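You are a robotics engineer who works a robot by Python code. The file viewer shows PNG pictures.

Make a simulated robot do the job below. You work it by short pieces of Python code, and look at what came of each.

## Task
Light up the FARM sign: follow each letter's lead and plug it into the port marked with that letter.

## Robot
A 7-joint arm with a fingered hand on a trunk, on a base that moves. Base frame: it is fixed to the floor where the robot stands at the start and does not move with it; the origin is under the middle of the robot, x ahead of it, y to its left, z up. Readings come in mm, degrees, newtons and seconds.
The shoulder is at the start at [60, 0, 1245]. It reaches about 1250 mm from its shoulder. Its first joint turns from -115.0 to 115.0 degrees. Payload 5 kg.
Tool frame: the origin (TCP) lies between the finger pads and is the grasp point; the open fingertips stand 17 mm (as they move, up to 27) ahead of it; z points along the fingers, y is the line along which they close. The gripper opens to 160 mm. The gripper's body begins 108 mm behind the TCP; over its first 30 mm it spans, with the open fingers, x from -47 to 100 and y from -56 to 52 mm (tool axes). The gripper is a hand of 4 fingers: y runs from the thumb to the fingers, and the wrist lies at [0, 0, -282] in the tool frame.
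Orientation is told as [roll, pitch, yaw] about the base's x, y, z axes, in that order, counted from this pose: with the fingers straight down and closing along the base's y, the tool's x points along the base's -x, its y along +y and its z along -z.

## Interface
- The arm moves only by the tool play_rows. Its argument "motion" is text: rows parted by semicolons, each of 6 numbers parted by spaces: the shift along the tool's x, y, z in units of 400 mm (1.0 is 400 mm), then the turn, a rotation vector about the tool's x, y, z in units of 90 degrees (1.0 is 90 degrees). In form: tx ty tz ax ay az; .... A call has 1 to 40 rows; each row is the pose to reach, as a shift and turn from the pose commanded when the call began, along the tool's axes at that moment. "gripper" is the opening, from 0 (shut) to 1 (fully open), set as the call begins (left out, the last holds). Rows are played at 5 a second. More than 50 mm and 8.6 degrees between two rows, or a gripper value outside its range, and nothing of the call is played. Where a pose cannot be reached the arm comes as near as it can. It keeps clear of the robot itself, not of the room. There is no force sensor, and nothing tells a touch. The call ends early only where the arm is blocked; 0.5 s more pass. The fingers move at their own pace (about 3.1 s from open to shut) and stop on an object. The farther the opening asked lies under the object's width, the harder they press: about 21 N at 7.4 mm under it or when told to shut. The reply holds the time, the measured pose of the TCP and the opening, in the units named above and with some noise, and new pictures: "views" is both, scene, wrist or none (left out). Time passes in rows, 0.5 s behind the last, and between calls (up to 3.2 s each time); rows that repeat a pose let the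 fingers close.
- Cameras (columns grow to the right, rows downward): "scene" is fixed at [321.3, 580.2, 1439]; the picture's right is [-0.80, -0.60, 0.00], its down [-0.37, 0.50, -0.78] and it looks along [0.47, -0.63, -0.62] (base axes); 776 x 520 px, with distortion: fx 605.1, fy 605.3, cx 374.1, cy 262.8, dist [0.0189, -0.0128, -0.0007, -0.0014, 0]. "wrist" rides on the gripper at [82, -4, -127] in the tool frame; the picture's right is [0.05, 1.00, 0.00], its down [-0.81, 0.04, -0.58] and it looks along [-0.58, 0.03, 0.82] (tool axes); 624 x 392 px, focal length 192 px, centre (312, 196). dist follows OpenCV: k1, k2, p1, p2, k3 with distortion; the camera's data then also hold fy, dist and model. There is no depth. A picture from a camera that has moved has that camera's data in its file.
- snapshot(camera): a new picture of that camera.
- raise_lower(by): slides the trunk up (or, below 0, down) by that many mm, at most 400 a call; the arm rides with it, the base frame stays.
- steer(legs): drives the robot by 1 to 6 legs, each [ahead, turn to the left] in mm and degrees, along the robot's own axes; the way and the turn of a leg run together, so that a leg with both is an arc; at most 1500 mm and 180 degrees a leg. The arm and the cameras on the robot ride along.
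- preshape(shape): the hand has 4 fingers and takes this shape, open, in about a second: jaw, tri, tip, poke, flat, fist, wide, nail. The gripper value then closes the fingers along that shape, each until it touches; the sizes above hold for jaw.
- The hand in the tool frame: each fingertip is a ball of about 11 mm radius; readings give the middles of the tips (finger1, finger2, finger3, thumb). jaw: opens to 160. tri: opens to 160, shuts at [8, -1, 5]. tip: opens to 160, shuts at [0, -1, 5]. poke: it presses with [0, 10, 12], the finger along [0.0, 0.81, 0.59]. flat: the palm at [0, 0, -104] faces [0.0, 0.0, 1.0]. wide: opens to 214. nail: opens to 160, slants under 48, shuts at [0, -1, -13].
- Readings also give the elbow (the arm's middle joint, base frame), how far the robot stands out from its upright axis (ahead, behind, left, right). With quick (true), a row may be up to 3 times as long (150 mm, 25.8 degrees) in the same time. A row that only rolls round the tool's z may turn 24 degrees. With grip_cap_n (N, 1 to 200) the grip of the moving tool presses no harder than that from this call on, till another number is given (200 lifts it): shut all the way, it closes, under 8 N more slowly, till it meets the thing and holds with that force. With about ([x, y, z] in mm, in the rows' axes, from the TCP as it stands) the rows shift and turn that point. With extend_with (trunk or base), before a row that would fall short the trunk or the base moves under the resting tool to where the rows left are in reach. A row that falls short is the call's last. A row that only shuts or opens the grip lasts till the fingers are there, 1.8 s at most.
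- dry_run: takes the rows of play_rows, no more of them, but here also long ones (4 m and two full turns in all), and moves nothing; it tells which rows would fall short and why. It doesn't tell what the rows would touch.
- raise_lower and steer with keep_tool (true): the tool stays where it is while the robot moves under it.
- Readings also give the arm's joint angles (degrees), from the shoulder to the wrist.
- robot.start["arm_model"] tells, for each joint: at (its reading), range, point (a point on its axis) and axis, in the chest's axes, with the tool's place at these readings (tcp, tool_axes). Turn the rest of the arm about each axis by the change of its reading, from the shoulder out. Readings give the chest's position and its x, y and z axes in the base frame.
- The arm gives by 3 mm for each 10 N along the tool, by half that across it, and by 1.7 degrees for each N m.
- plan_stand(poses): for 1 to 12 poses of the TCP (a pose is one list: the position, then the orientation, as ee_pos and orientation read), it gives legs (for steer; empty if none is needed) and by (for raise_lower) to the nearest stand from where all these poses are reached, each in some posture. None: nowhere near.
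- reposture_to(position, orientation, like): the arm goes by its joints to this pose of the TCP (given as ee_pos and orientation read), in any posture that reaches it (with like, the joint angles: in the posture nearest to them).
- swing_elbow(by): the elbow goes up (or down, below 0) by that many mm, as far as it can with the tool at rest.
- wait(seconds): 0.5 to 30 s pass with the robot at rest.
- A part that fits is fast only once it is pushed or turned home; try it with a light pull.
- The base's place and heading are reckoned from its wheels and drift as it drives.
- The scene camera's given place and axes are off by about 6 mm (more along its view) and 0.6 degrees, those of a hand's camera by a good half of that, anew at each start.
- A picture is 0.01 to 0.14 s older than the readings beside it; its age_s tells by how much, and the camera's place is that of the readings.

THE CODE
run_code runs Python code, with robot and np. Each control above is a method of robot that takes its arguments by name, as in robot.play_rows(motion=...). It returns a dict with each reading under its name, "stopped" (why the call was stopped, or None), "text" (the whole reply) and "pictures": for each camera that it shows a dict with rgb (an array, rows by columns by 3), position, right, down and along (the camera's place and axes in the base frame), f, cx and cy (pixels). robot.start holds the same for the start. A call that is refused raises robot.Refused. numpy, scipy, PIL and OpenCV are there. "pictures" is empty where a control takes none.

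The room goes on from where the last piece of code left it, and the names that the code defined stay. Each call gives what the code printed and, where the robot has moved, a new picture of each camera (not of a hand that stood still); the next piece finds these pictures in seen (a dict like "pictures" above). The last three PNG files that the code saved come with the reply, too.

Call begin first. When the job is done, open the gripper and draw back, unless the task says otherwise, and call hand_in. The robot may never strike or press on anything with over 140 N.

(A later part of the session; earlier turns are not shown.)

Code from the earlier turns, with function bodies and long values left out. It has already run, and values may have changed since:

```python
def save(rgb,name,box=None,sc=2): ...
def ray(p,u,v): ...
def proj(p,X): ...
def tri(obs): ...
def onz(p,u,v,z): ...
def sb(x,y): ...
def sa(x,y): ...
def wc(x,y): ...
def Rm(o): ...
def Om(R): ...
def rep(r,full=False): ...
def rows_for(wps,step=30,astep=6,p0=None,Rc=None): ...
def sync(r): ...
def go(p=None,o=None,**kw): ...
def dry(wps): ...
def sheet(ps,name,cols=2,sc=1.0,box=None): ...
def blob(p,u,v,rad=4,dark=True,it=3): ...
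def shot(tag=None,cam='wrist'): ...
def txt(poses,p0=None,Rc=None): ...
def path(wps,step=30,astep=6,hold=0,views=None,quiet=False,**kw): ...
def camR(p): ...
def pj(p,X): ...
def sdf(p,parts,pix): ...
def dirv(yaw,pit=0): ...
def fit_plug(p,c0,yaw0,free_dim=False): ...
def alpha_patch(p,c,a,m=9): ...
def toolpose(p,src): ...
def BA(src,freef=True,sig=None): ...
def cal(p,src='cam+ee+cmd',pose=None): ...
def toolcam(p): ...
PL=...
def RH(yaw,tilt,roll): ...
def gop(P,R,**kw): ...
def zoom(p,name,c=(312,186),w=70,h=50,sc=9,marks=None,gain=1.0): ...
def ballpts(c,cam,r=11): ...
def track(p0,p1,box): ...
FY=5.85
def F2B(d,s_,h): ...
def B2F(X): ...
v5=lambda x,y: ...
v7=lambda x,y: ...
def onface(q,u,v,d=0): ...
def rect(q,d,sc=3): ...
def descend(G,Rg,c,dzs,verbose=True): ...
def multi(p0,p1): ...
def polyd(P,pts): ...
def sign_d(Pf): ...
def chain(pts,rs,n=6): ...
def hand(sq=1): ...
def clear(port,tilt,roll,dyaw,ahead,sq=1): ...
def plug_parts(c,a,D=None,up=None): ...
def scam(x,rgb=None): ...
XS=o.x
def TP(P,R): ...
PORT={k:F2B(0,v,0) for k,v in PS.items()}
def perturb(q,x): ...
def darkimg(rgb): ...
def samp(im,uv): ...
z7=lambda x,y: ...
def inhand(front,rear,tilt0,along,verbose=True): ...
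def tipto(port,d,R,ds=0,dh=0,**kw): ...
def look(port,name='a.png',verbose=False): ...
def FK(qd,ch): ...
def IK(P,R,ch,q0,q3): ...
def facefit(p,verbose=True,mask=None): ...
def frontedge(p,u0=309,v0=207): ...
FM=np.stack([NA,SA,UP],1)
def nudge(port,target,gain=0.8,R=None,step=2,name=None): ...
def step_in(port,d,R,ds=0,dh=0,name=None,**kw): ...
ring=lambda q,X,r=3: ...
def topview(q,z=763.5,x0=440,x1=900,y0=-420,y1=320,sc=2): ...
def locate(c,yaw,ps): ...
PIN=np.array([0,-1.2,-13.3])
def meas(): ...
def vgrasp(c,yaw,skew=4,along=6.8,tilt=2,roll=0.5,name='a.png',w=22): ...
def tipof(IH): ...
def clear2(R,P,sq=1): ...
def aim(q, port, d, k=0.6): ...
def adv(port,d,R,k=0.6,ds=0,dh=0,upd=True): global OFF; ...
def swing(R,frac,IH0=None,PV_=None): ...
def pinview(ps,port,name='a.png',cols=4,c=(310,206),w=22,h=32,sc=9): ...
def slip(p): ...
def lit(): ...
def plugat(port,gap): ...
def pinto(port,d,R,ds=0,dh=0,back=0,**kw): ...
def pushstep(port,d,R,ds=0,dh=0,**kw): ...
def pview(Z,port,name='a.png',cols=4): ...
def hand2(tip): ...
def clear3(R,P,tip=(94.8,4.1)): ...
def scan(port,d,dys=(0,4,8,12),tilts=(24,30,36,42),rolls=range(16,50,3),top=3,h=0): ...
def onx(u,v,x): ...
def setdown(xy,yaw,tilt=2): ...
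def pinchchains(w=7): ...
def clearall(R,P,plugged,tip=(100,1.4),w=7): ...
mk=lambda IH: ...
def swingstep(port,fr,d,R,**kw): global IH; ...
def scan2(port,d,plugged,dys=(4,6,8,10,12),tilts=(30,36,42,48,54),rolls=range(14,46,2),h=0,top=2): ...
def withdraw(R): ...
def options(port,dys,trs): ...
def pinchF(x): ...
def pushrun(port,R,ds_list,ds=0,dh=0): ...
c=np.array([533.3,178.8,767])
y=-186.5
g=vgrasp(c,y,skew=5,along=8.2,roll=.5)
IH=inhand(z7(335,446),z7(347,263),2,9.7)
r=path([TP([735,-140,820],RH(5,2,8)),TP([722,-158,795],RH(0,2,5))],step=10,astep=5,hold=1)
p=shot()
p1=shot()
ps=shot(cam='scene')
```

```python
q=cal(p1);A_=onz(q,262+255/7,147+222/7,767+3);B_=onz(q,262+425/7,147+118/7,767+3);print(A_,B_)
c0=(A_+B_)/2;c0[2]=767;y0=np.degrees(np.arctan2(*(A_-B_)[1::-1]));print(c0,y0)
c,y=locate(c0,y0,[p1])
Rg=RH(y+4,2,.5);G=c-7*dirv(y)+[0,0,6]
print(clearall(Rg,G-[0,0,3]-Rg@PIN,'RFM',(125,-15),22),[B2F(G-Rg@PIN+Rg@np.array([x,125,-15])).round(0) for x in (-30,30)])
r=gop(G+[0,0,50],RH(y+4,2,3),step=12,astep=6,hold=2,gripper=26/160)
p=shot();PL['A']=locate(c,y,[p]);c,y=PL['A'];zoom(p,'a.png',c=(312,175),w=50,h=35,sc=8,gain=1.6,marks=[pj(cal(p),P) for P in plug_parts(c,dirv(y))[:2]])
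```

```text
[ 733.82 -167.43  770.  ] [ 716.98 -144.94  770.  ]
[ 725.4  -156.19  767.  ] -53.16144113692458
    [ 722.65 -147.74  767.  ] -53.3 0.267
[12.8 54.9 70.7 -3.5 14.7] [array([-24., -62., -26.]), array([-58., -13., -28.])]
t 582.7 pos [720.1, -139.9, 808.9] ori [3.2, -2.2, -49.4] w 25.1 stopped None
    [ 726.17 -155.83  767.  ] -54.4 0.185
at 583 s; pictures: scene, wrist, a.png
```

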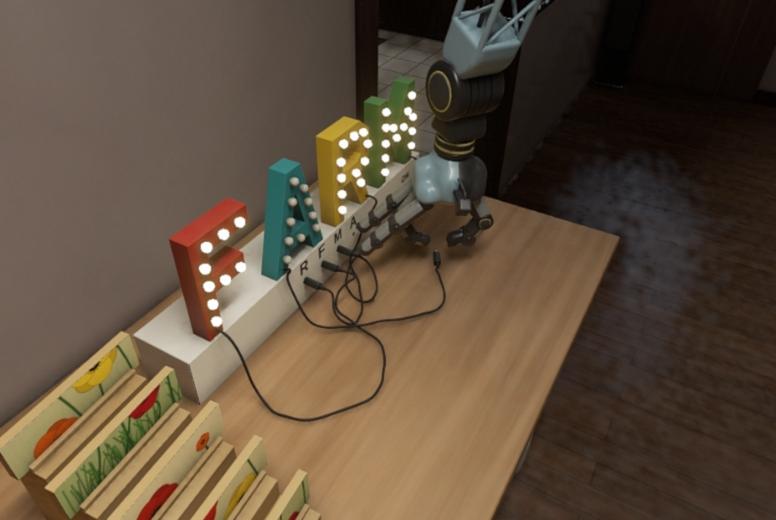

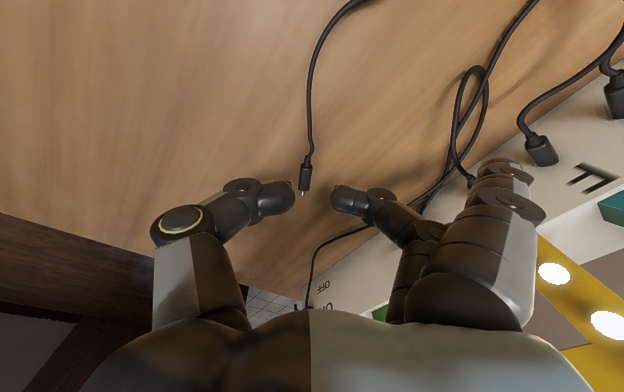

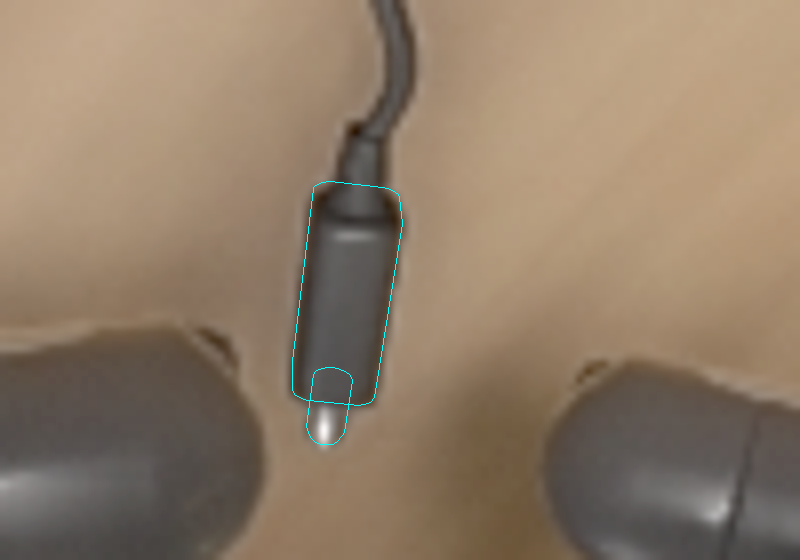

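```python
Rf=RH(y+1,2,7);G=c-2*dirv(y);G[2]=775
print(clearall(Rf,G-Rf@PIN,'RFM',(125,-15),16),[B2F(G-Rf@PIN+Rf@np.array([x,125,-15])).round(0) for x in (-30,30)])
r=gop(G+[0,0,18],Rf,step=8,gripper=22/160,hold=1);p0=shot()
r=gop(G,Rf,step=4,hold=1)
r=go(gripper=14.5/160,hold=3);p1=shot()
r=gop(G+[-20,-8,0],RH(y-2,2,7),step=4,hold=1);p2=shot()
sheet([zoom(x,None,c=(312,192),w=50,h=35,sc=6,gain=1.6) for x in (p0,p1,p2)],'a.png');print(lit())
```

```text
[ 5.4 38.9 62.8  0.5 -0.4] [array([-16., -85.,  -9.]), array([-47., -33., -12.])]
t 584.0 pos [726.9, -153.2, 780.0] ori [7.0, -2.2, -53.6] w 22.4 stopped None
t 585.6 pos [725.4, -152.6, 762.3] ori [7.8, -1.9, -53.5] w 22.7 stopped None
t 587.6 pos [728.0, -151.7, 762.1] ori [7.5, -1.9, -53.5] w 15.2 stopped None
t 589.2 pos [707.4, -159.7, 762.4] ori [7.1, -2.1, -56.8] w 15.2 stopped None
{'F': [253, 252, 252], 'A': [168, 152], 'R': [251, 252, 251], 'M': [252, 252]}
at 589 s; pictures: scene, wrist, a.png
```

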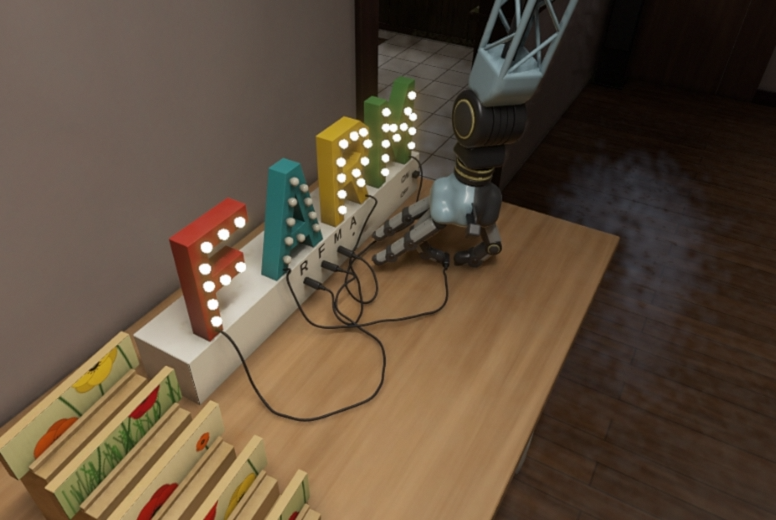

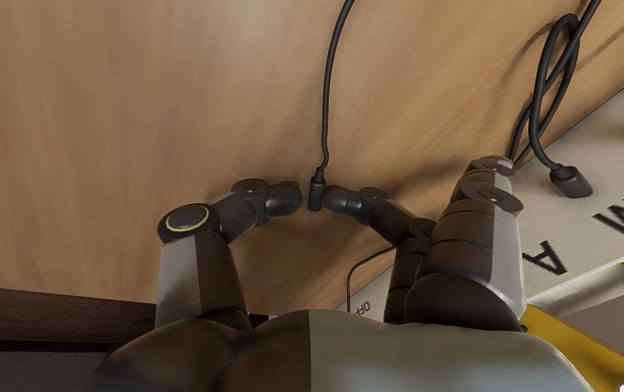

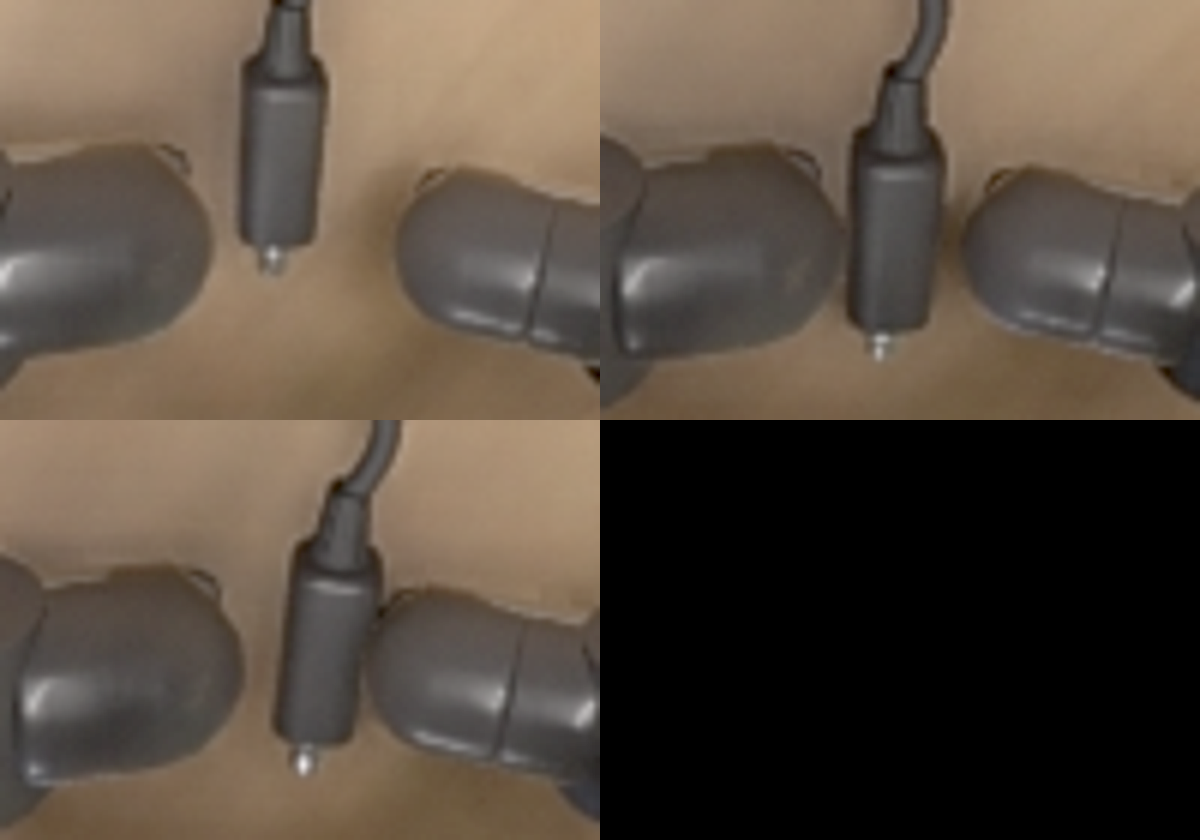

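```python
G2=G+[-38,-18,0]
r=gop(G2,RH(y-6,2,7),step=4,hold=1)
r=go(gripper=24/160,hold=2,quiet=True)
r=gop(G2+[0,0,45],RH(y-6,2,4),step=8,hold=2)
p=shot();c=G2+3*dirv(y-10)+4*dirv(y+84);c[2]=767
c,y=locate(c,y-12,[p]);zoom(p,'a.png',c=(312,175),w=50,h=35,sc=8,gain=1.6,marks=[pj(cal(p),P) for P in plug_parts(c,dirv(y))[:2]])
Rg=RH(y+4,2,.5);G=c-7*dirv(y)+[0,0,6]
print(clearall(Rg,G-[0,0,3]-Rg@PIN,'RFM',(125,-15),22),[(G-Rg@PIN+Rg@np.array([x,125,-15])).round(0) for x in (-30,30)])
save(topview(cal(p)),'b.png',sc=.8)
```

```text
t 591.0 pos [689.2, -170.9, 762.4] ori [7.3, -2.0, -60.6] w 15.3 stopped None
t 594.1 pos [689.6, -170.8, 808.1] ori [4.1, -1.9, -60.8] w 24.0 stopped None
    [ 692.58 -157.47  767.  ] -69.8 0.125
[33.3 68.6 93.  -3.5 27.4] [array([ 817., -126.,  777.]), array([793., -72., 775.])]
at 594 s; pictures: scene, wrist, a.png, b.png
```

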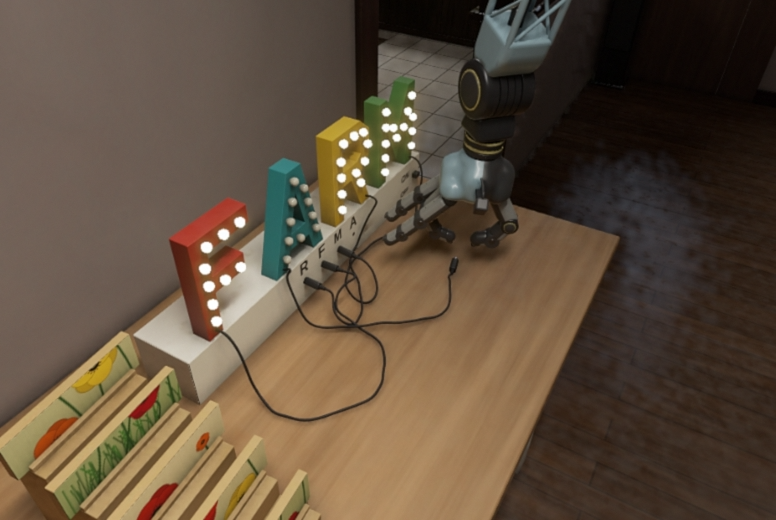

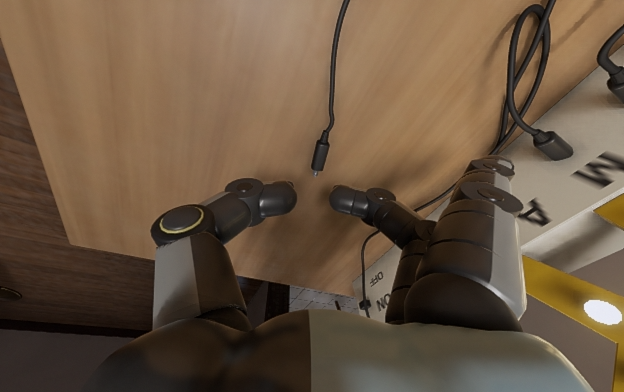

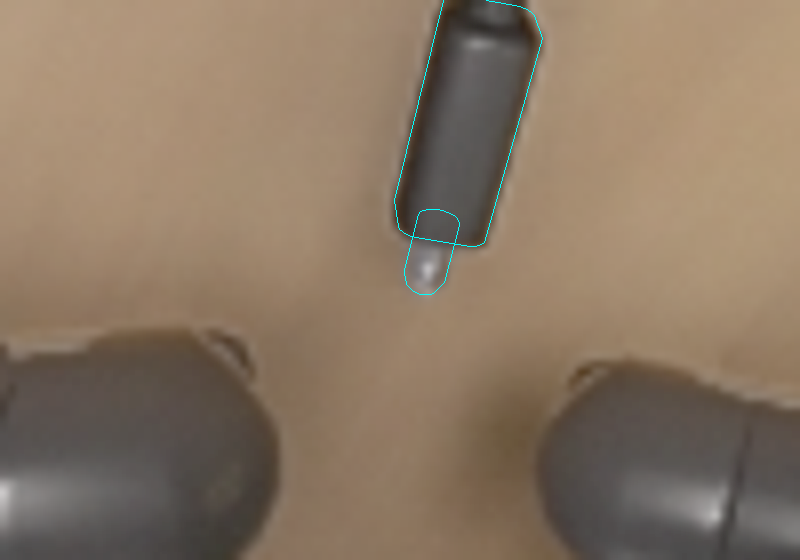

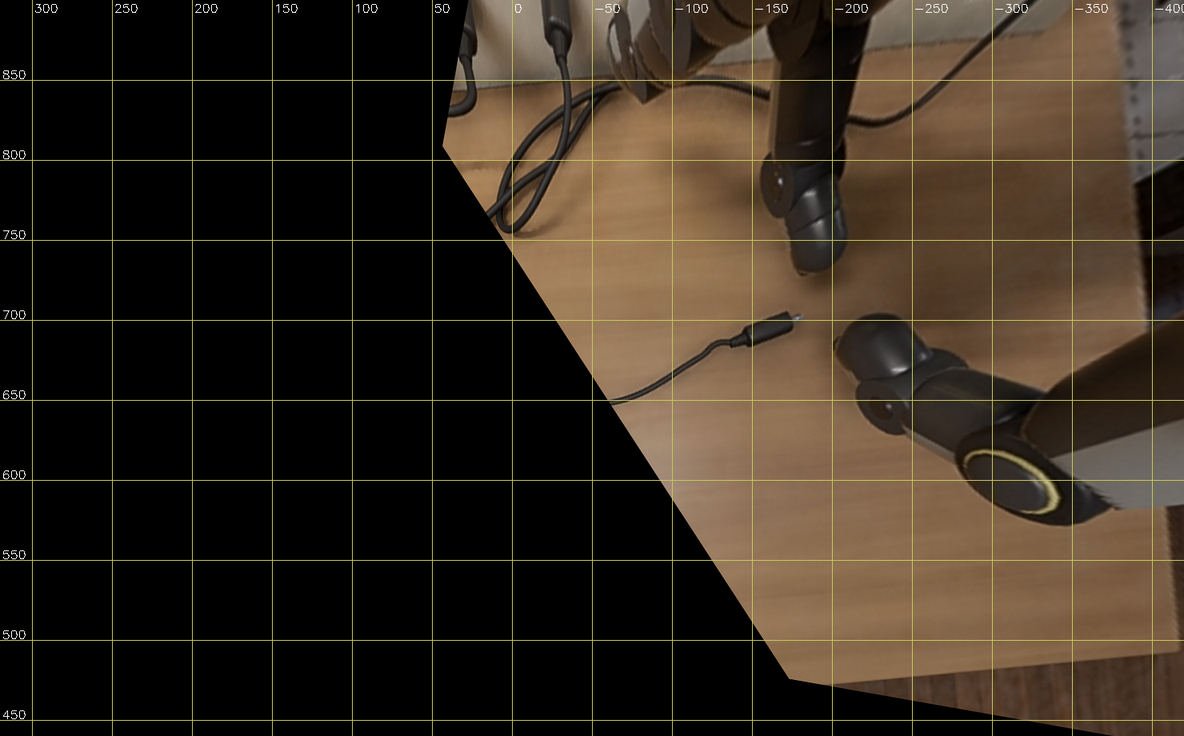

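```python
g=vgrasp(c,y,skew=4,along=6.3,roll=.5)
```

```text
refit (array([ 692.61, -156.25,  767.  ]), -69.42688026698085, 0.16861237603771234)
t 597.9 pos [690.1, -151.3, 757.6] ori [0.8, -2.1, -65.8] w 22.0 stopped None
t 600.3 pos [694.1, -149.8, 760.0] ori [2.0, -1.9, -65.6] w 7.0 stopped None
t 602.5 pos [691.5, -151.0, 785.5] ori [5.0, -1.9, -65.9] w 6.9 stopped None
[[30.3, 106.6, -1.1], [0.4, 11.5, -11.8], [-30.5, 101.3, 2.4], [0.1, -17.7, -14.0]]
at 603 s; pictures: scene, wrist, a.png
```

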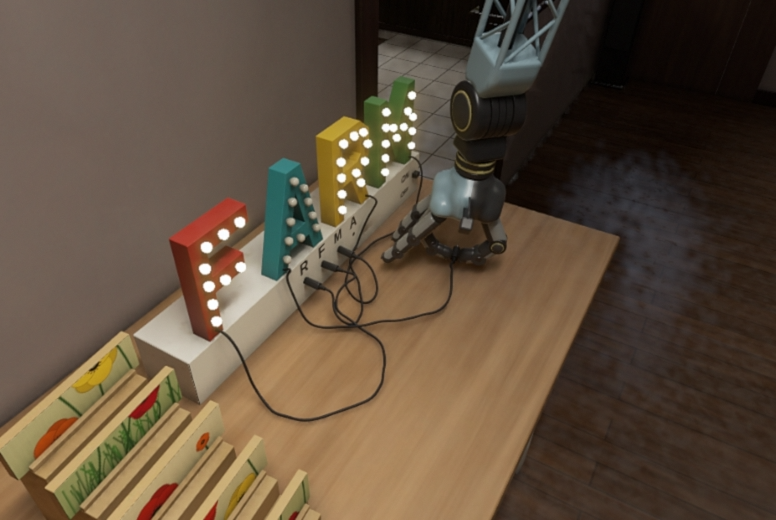

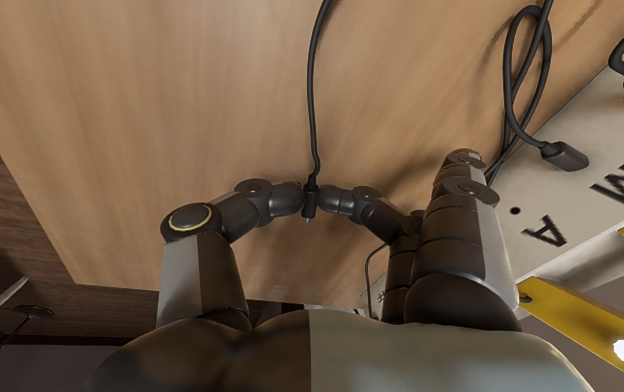

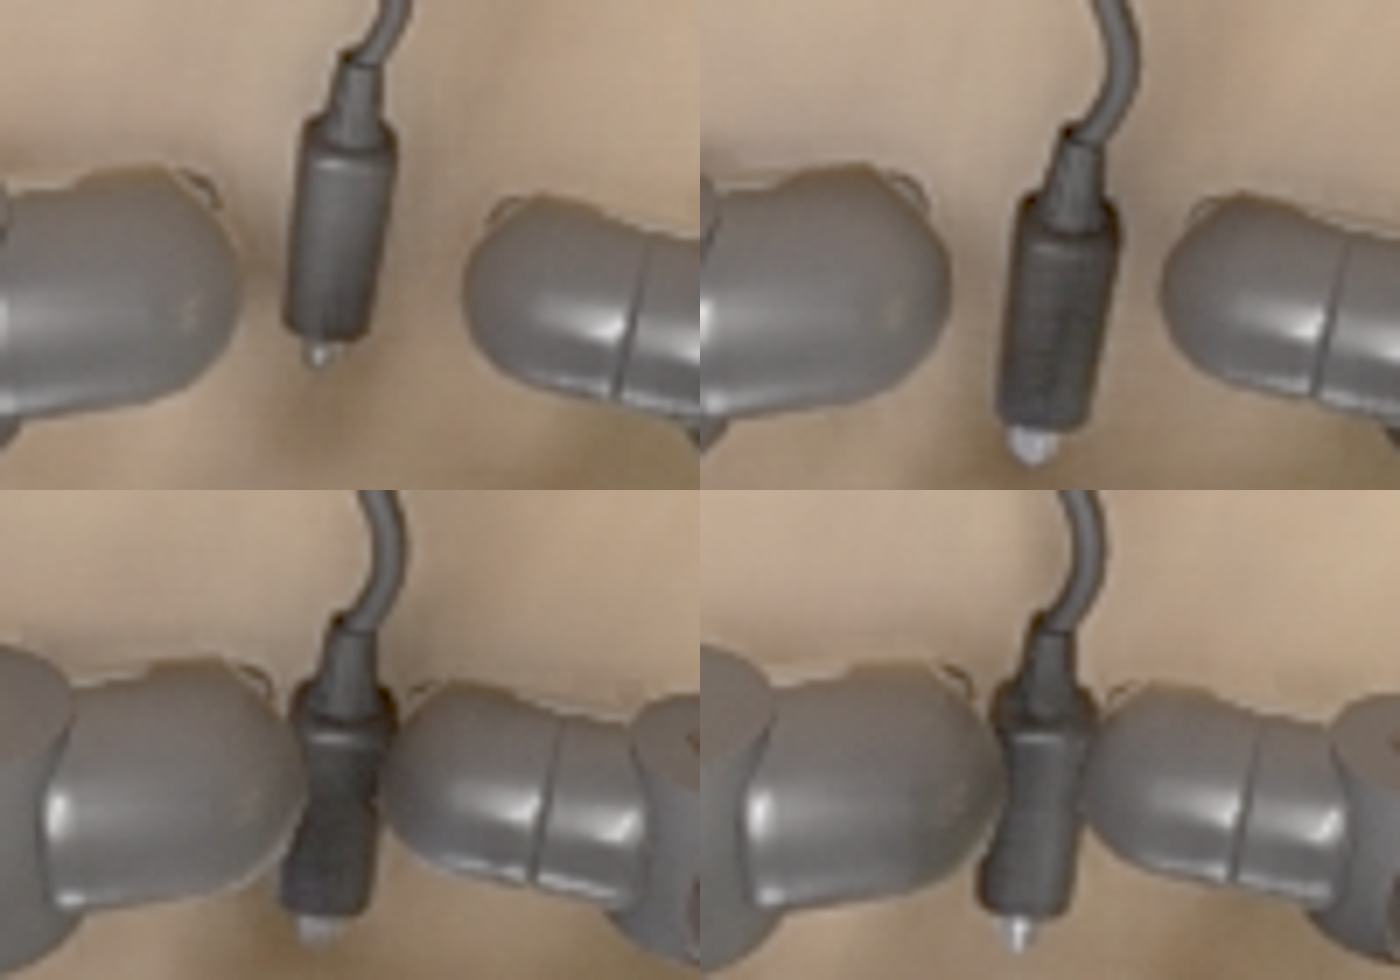

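```python
r=path([TP([693,-150,815],RH(-62,2,12)),TP([705,-142,822],RH(-25,2,18)),TP([735,-125,822],RH(5,5,22)),TP([772,-108,820],RH(17,14,27))],step=10,astep=5,hold=2)
p=shot()
IH=inhand(z7(325,426),z7(348,245),2,7.4);print(IH[0].round(1),IH[1].round(3))
print(frontedge(g[2],307.8,217.5),frontedge(p,307.8,217.5),lit())
sheet([zoom(x,None,c=(310,202),w=20,h=28,sc=14,gain=1.6,marks=m) for x,m in ((g[2],mk(IH)),(p,None),(p,mk(IH)))],'a.png',cols=3)
PLUGGED='RFM'
options('A',(12,14,16),((23,30),(26,28),(26,32),(26,35)))
scan2('A',-31,'RFM',dys=(4,6,8))
```

```text
t 607.3 pos [771.6, -101.3, 807.5] ori [27.7, -12.8, 10.3] w 6.7 stopped None
in hand: lateral -0.4, up -5.4, yaw -2.9, pitch 1.2
[-7.2 -1.6 -7.6] [-1.   -0.05  0.01]
(218.01266077965562, 26.907447997239146, 82.74867917681412) (218.40070065485486, 37.35586128755498, 142.75178349022357) {'F': [252, 253, 252], 'A': [167, 152], 'R': [251, 251, 251], 'M': [252, 252]}
12 23 30 plug yaw -2 pitch 18 [ 5.4 10.8  9.6  8.9 10.3] [ 5.2  6.7  7.9 17.7 17.1]
12 26 28 plug yaw -3 pitch 21 [ 4.1 10.8 12.7  8.7  7.4] [ 4.2  7.  10.8 18.9 15.8]
12 26 32 plug yaw -4 pitch 20 [ 6.9 10.1 10.9  6.4 10.1] [ 7.2  6.4  8.6 16.1 18.2]
12 26 35 plug yaw -5 pitch 19 [ 9.8  9.5  9.5  4.7 12. ] [ 7.4  6.7  7.6 14.  19.9]
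14 23 30 plug yaw -0 pitch 18 [ 7.8 14.1 10.8  8.9 11.2] [ 5.2  9.9  7.8 17.7 17.3]
14 26 28 plug yaw -1 pitch 21 [ 7.3 14.2 13.8  8.7  8.4] [ 5.6 10.2 12.1 18.9 16. ]
14 26 32 plug yaw -2 pitch 20 [ 8.1 13.3 12.1  6.4 11. ] [ 5.8  9.4 10.  16.1 18.4]
14 26 35 plug yaw -3 pitch 19 [ 8.4 12.6 10.7  4.7 13. ] [ 6.   9.5  8.3 14.  20.1]
16 23 30 plug yaw 2 pitch 18 [ 6.4 11.2 10.2  8.9 12.3] [ 3.9  9.2  4.3 17.7 17.6]
16 26 28 plug yaw 1 pitch 21 [ 6.4 17.5 14.5  8.7  9.5] [ 4.2 13.5 13.5 18.9 16.3]
16 26 32 plug yaw -0 pitch 20 [ 6.8 15.7 13.3  6.4 12. ] [ 4.5 12.5  8.8 16.1 18.7]
16 26 35 plug yaw -1 pitch 19 [ 7.1 12.5 11.1  4.7 14. ] [ 4.7 10.3  6.1 14.  20.3]
A 4 [(5.4, 48, 32, [8.2, 5.6, 8.8, 7.8, 5.7], 17), (5.3, 42, 36, [10.3, 7.1, 10.3, 5.3, 12.4], 28)]
A 6 [(6.2, 42, 34, [8.3, 6.2, 10.5, 6.7, 11.4], 29), (5.6, 36, 36, [7.9, 5.7, 10.0, 5.6, 12.6], 39)]
A 8 [(6.7, 42, 32, [6.9, 6.7, 11.3, 8.1, 10.4], 29), (6.7, 42, 34, [9.2, 7.8, 12.5, 6.7, 11.5], 29)]
at 607 s; pictures: scene, wrist, a.png
```

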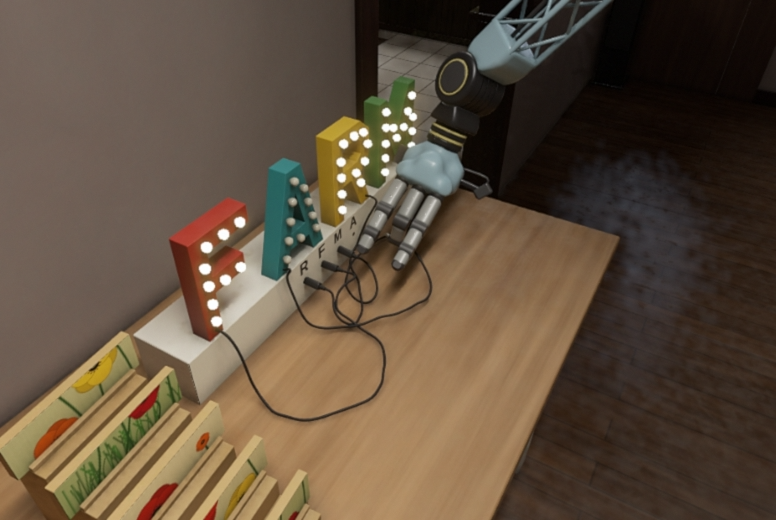

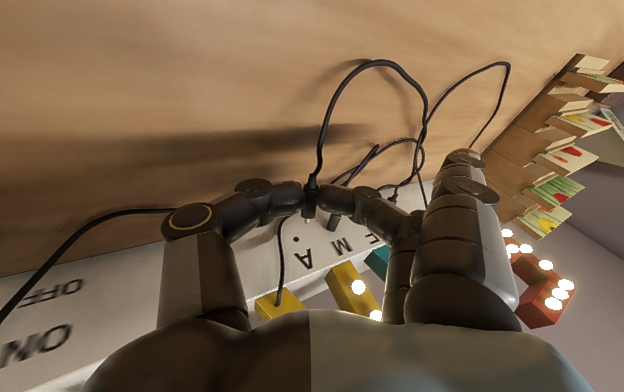

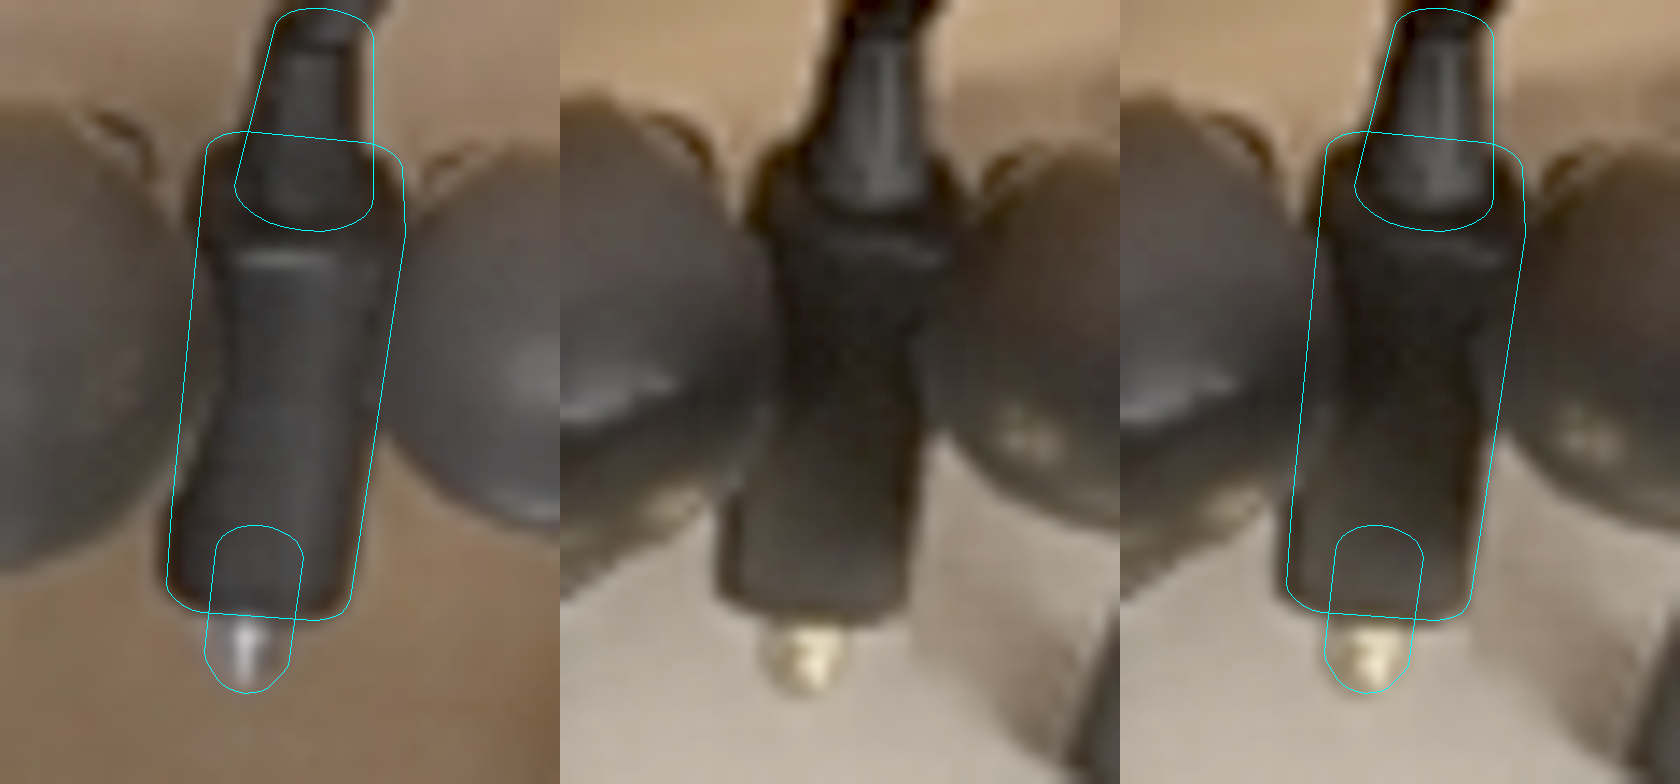

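```python
IH=inhand(z7(321,431),z7(348,244),2,7.4)
Ri=RH(FY+13,23,31);OFF=np.array([-.2,-1.3,-.2])
r=tipto('A',-42,Ri,dh=18,ds=-3,step=8,astep=4,quiet=True)
r=tipto('A',-22,Ri,dh=7,ds=-2,step=6,hold=2);print(r['fingertips'],r['joint angles'])
p=look('A',None);OFFS=[p['fit']['t']-p['cp']];Y=[p];print(frontedge(p,307.3,218.5))
for d in (-13,-9,-6.5):
    p=adv('A',d,Ri);print(frontedge(p,307.3,218.5))
sheet([zoom(x,None,c=(310,206),w=17,h=28,sc=12,gain=1.5,marks=[ring(x['fit'],PORT['A'])]+mk(IH)[1:2]) for x in Y],'a.png',cols=4)
```

```text
in hand: lateral -0.7, up -4.8, yaw -3.8, pitch 3.5
t 609.7 pos [810.0, -88.0, 794.8] ori [33.3, -19.6, 6.3] w 6.7 stopped None
[[30.3, 106.6, -1.1], [0.4, 11.5, -11.8], [-30.5, 101.3, 2.4], [0.1, -17.7, -14.0]] [46.6, 83.8, 42.2, 80.2, -10.6, 31.0, -128.8]
tip d,s,h [-22.25  -2.46   7.03] axis yaw -3.7 pitch 18.6 true-cmd [-0.41 -1.73 -0.16] w 6.7
(218.27517997149604, 40.61761950909415, 97.30298145418806)
cmd -13.0 -3.4 3.1: tip d,s,h [-13.16  -2.72   3.14] axis yaw -3.6 pitch 18.7 true-cmd [-0.64 -1.01 -0.09] w 6.7
(218.31334195137381, 40.16587262699296, 84.80712835955995)
cmd -9.0 -2.5 2.1: tip d,s,h [-9.82 -1.85  2.69] axis yaw -3.7 pitch 18.7 true-cmd [-1.41 -0.7   0.45] w 6.7
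(218.31946751176247, 39.261611008893134, 64.28911412730558)
cmd -6.5 -1.8 1.6: tip d,s,h [-6.32 -1.66  2.27] axis yaw -3.7 pitch 18.6 true-cmd [-0.66 -0.87  0.8 ] w 6.7
(218.364173080629, 38.10312842442044, 51.64504969915814)
at 612 s; pictures: scene, wrist, a.png
```

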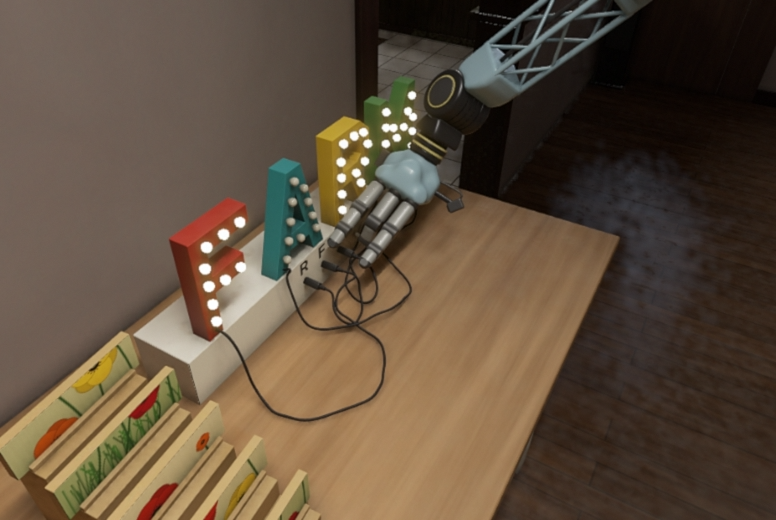

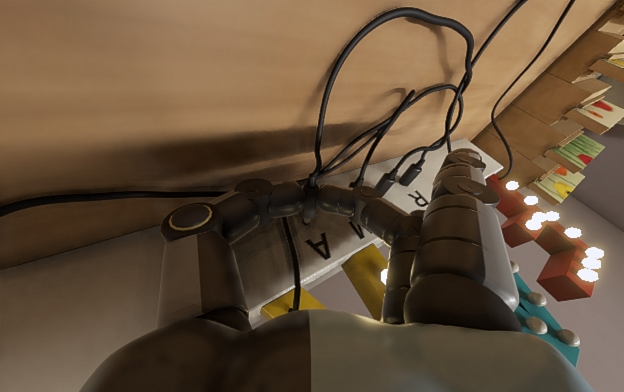

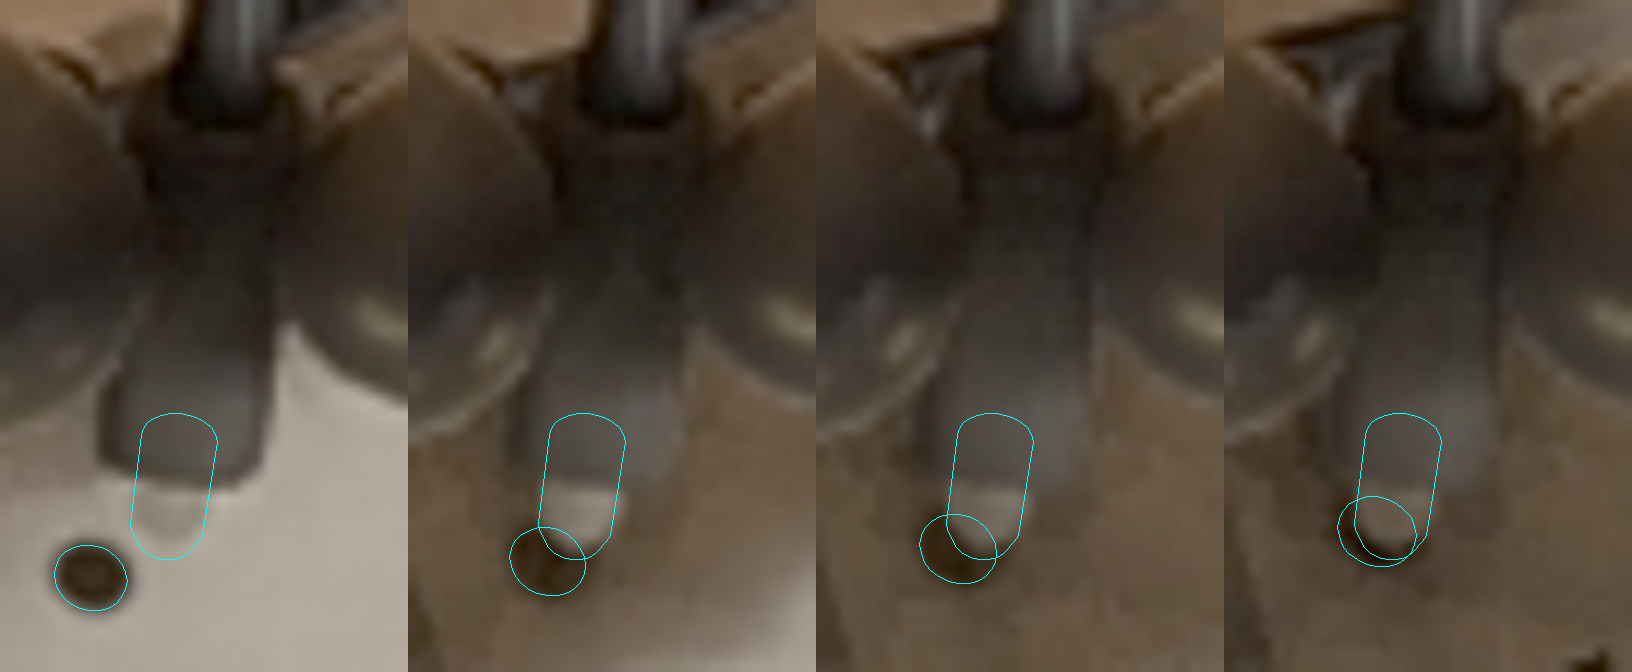

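```python
ref=Y[-1]
for d in (-4.5,-3,-1.8,-.6):
    p=adv('A',d,Ri,ds=-.65,dh=0,upd=d<-2);print('   slip',slip(p),frontedge(p,307.3,218.5)[0].round(2),((p['ee']-p['cp'])@FM).round(1))
sheet([zoom(x,None,c=(310,206),w=17,h=28,sc=12,gain=1.8,marks=[ring(x['fit'],PORT['A'])]) for x in Y[-4:]],'a.png',cols=4)
```

```text
cmd -4.5 -2.0 1.1: tip d,s,h [-3.96 -2.3   0.65] axis yaw -3.6 pitch 18.7 true-cmd [-0.21 -1.35 -0.18] w 6.7
   slip [-0.02  0.11] 218.34 [-0.1 -0.9 -0.2]
cmd -3.0 -1.5 0.7: tip d,s,h [-3.08 -1.95  0.6 ] axis yaw -3.6 pitch 18.7 true-cmd [-0.71 -1.53  0.06] w 6.7
   slip [-0.13 -0.18] 218.37 [-1.2 -0.4  0.3]
cmd -1.8 -1.2 0.4: tip d,s,h [-1.74 -1.27  1.25] axis yaw -3.5 pitch 18.6 true-cmd [-0.67 -1.17  1.04] w 6.7
   slip [-0.21 -0.57] 217.4 [-0.5 -0.9  1. ]
cmd -0.6 -0.8 0.1: tip d,s,h [-0.33 -0.46  0.22] axis yaw -3.5 pitch 18.6 true-cmd [-0.5  -0.71  0.3 ] w 6.7
   slip [-0.27 -0.53] 217.51 [-0.2  0.6  0.2]
at 615 s; pictures: scene, wrist, a.png
```

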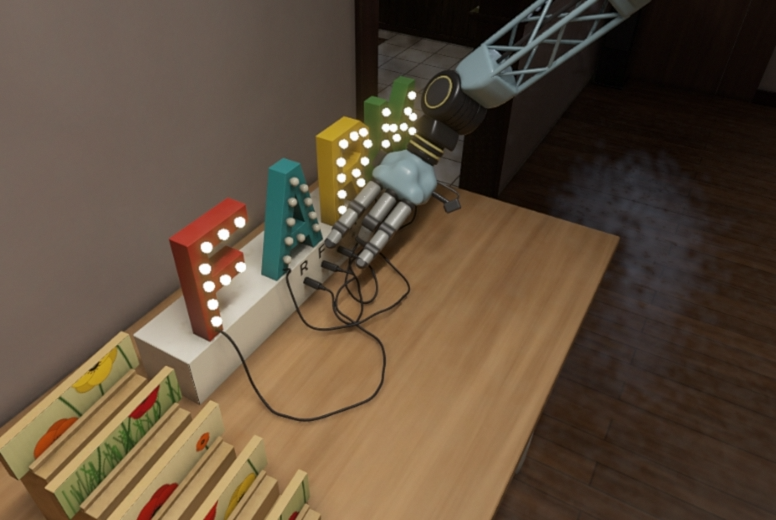

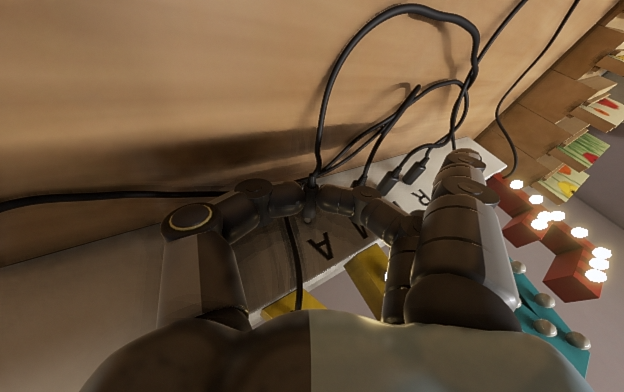

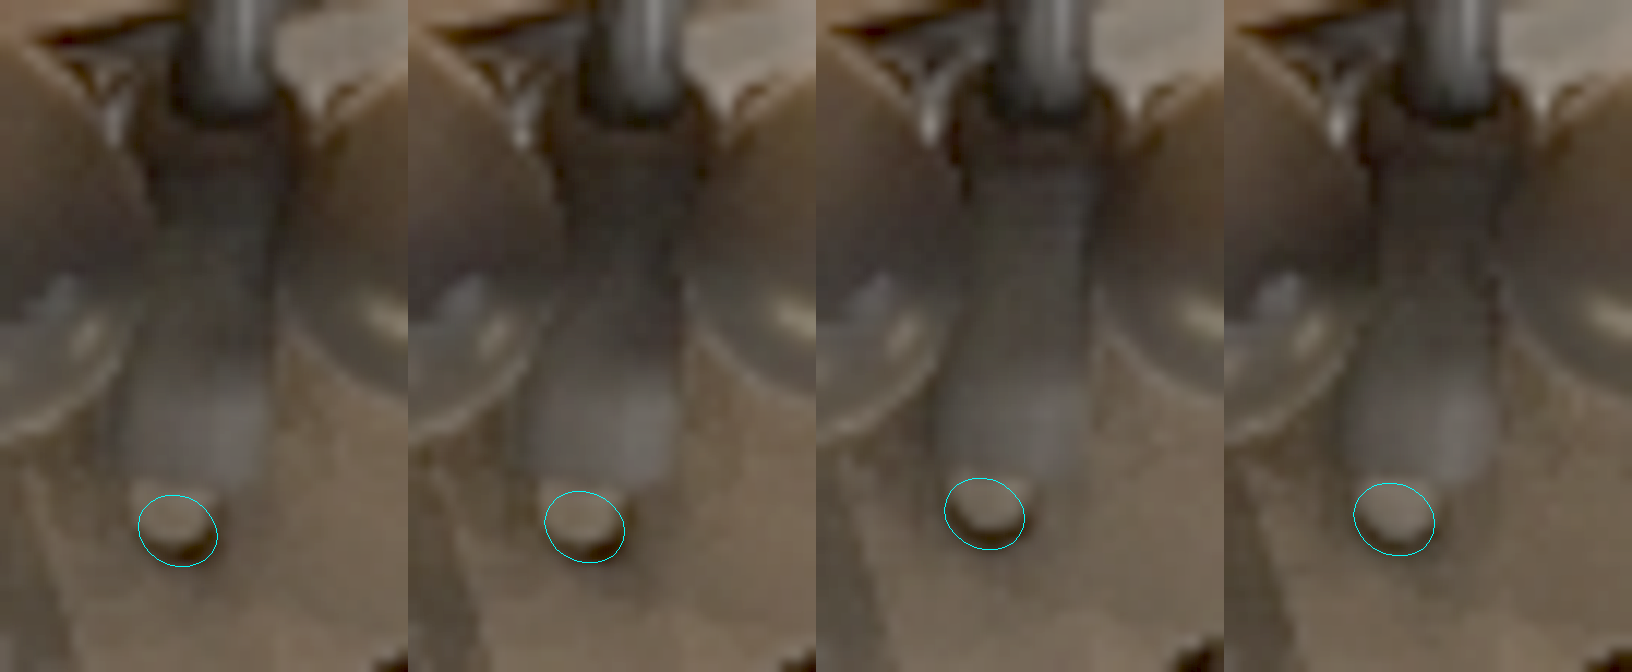

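```python
for d in (.6,1.7,2.6):
    p=adv('A',d,Ri,ds=-.8,dh=.2,upd=False);print('   slip',slip(p),frontedge(p,307.3,218.5)[0].round(2),((p['ee']-p['cp'])@FM).round(1))
sheet([zoom(x,None,c=(310,206),w=17,h=28,sc=12,gain=1.8,marks=[ring(x['fit'],PORT['A'])]) for x in Y[-4:]],'a.png',cols=4)
```

```text
cmd 0.6 -0.8 0.2: tip d,s,h [ 0.42 -0.08  0.06] axis yaw -3.5 pitch 18.6 true-cmd [-1.   -0.41  0.09] w 6.7
   slip [-0.21 -0.68] 217.55 [-0.9  1.  -0.1]
cmd 1.7 -0.8 0.2: tip d,s,h [ 1.   -0.43 -0.11] axis yaw -3.5 pitch 18.7 true-cmd [-1.47 -0.81 -0.1 ] w 6.7
   slip [-0.26 -0.81] 217.51 [-2.8  0.3 -0.6]
cmd 2.6 -0.8 0.2: tip d,s,h [ 2.08 -0.49  0.65] axis yaw -3.5 pitch 18.7 true-cmd [-1.27 -0.84  0.66] w 6.6
   slip [-0.12 -1.84] 222.07 [-3.1 -0.4  1.3]
at 616 s; pictures: scene, wrist, a.png
```

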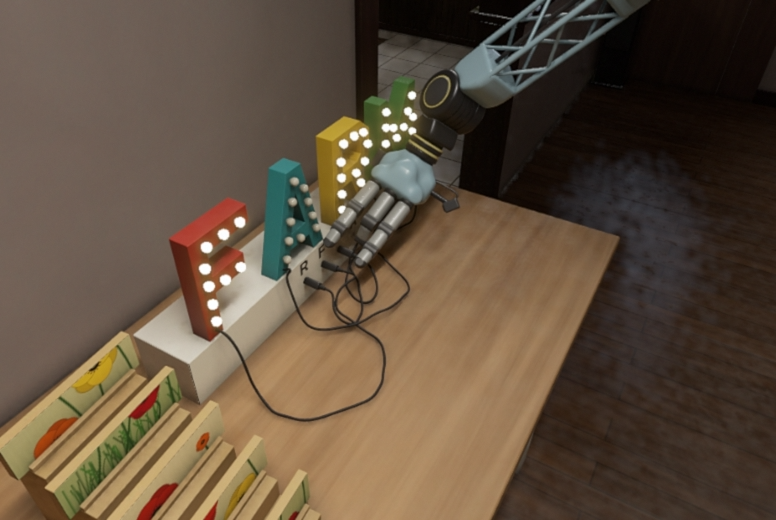

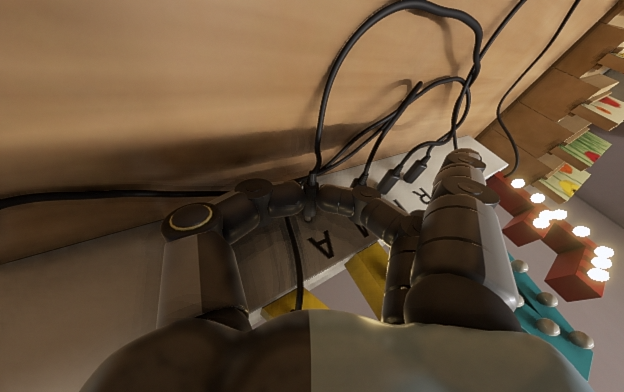

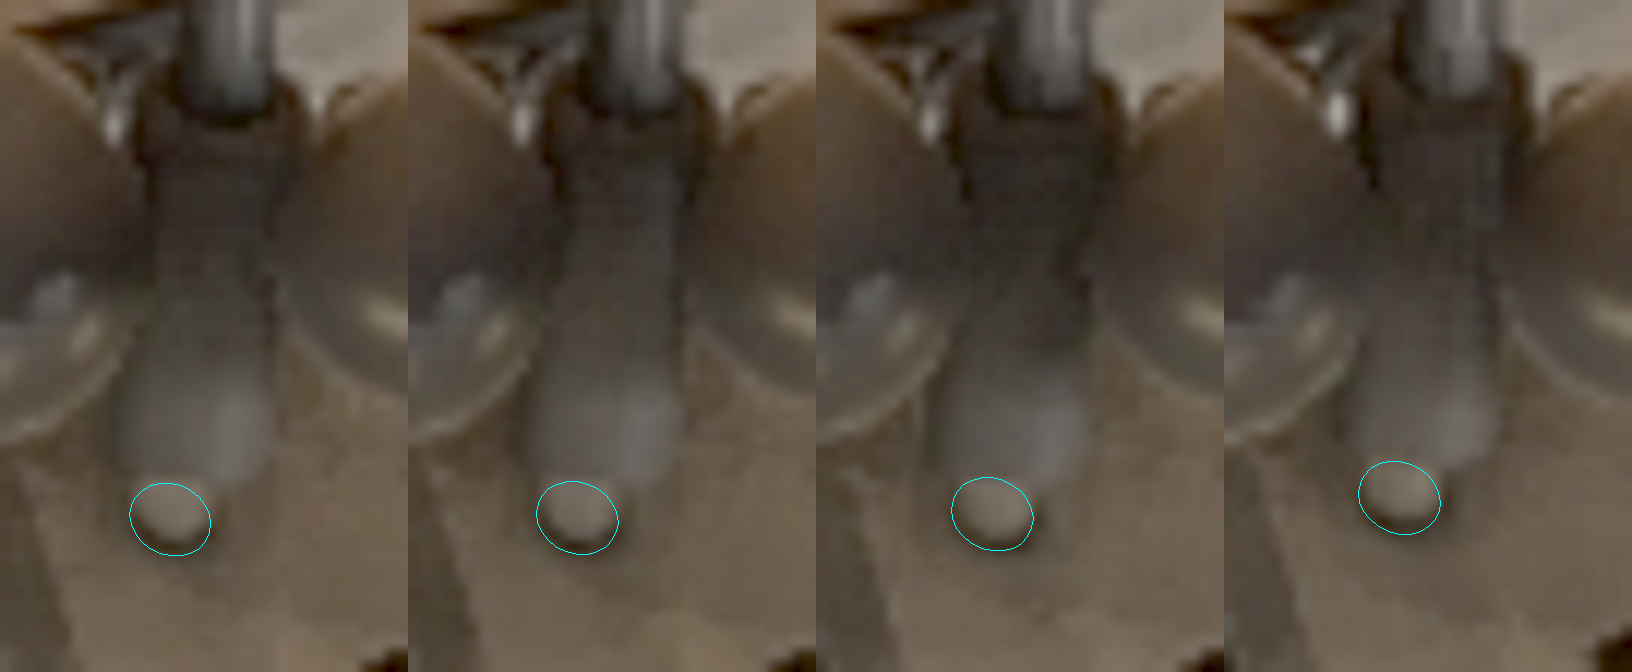

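```python
IH0=IH;PV=IH0[0]-6*IH0[1]+2*IH0[2];ref=Y[-1]
for fr,d in ((.15,2.5),(.33,2.7),(.5,3.1),(.7,3.7)):
    swingstep('A',fr,d,Ri,ds=-.8,dh=.4)
pinview(Y[-4:],'A')
```

```text
cmd 2.5 -0.8 0.4: tip d,s,h [ 2.2  -0.81  0.03] axis yaw -3.0 pitch 15.9 true-cmd [-1.03 -1.11 -0.15] w 6.9
   slip [ 0.13 -0.22] lag [-1.6  0.6 -0.5] [ 3.9 10.1  7.8  8.8 11.6]
cmd 2.7 -0.8 0.4: tip d,s,h [ 2.61 -1.41  0.28] axis yaw -2.4 pitch 12.5 true-cmd [-0.75 -1.67  0.1 ] w 6.9
   slip [ 0.29 -0.51] lag [-0.8  0.1 -0.4] [ 4.7  9.9  8.  10.6 13.6]
cmd 3.1 -0.8 0.4: tip d,s,h [ 2.86 -1.21 -0.24] axis yaw -1.7 pitch 9.3 true-cmd [-0.93 -1.52 -0.42] w 6.8
   slip [ 0.36 -0.62] lag [-1.8 -1.5  0.3] [ 5.1 10.   8.2 11.6 14.3]
cmd 3.7 -0.8 0.4: tip d,s,h [ 2.79 -0.91 -0.27] axis yaw -1.2 pitch 5.6 true-cmd [-1.61 -1.23 -0.45] w 6.8
   slip [ 1.19 -0.9 ] lag [-1.7 -0.2  0.5] [ 6.1  9.9  8.9 13.3 15.4]
at 618 s; pictures: scene, wrist, a.png
```

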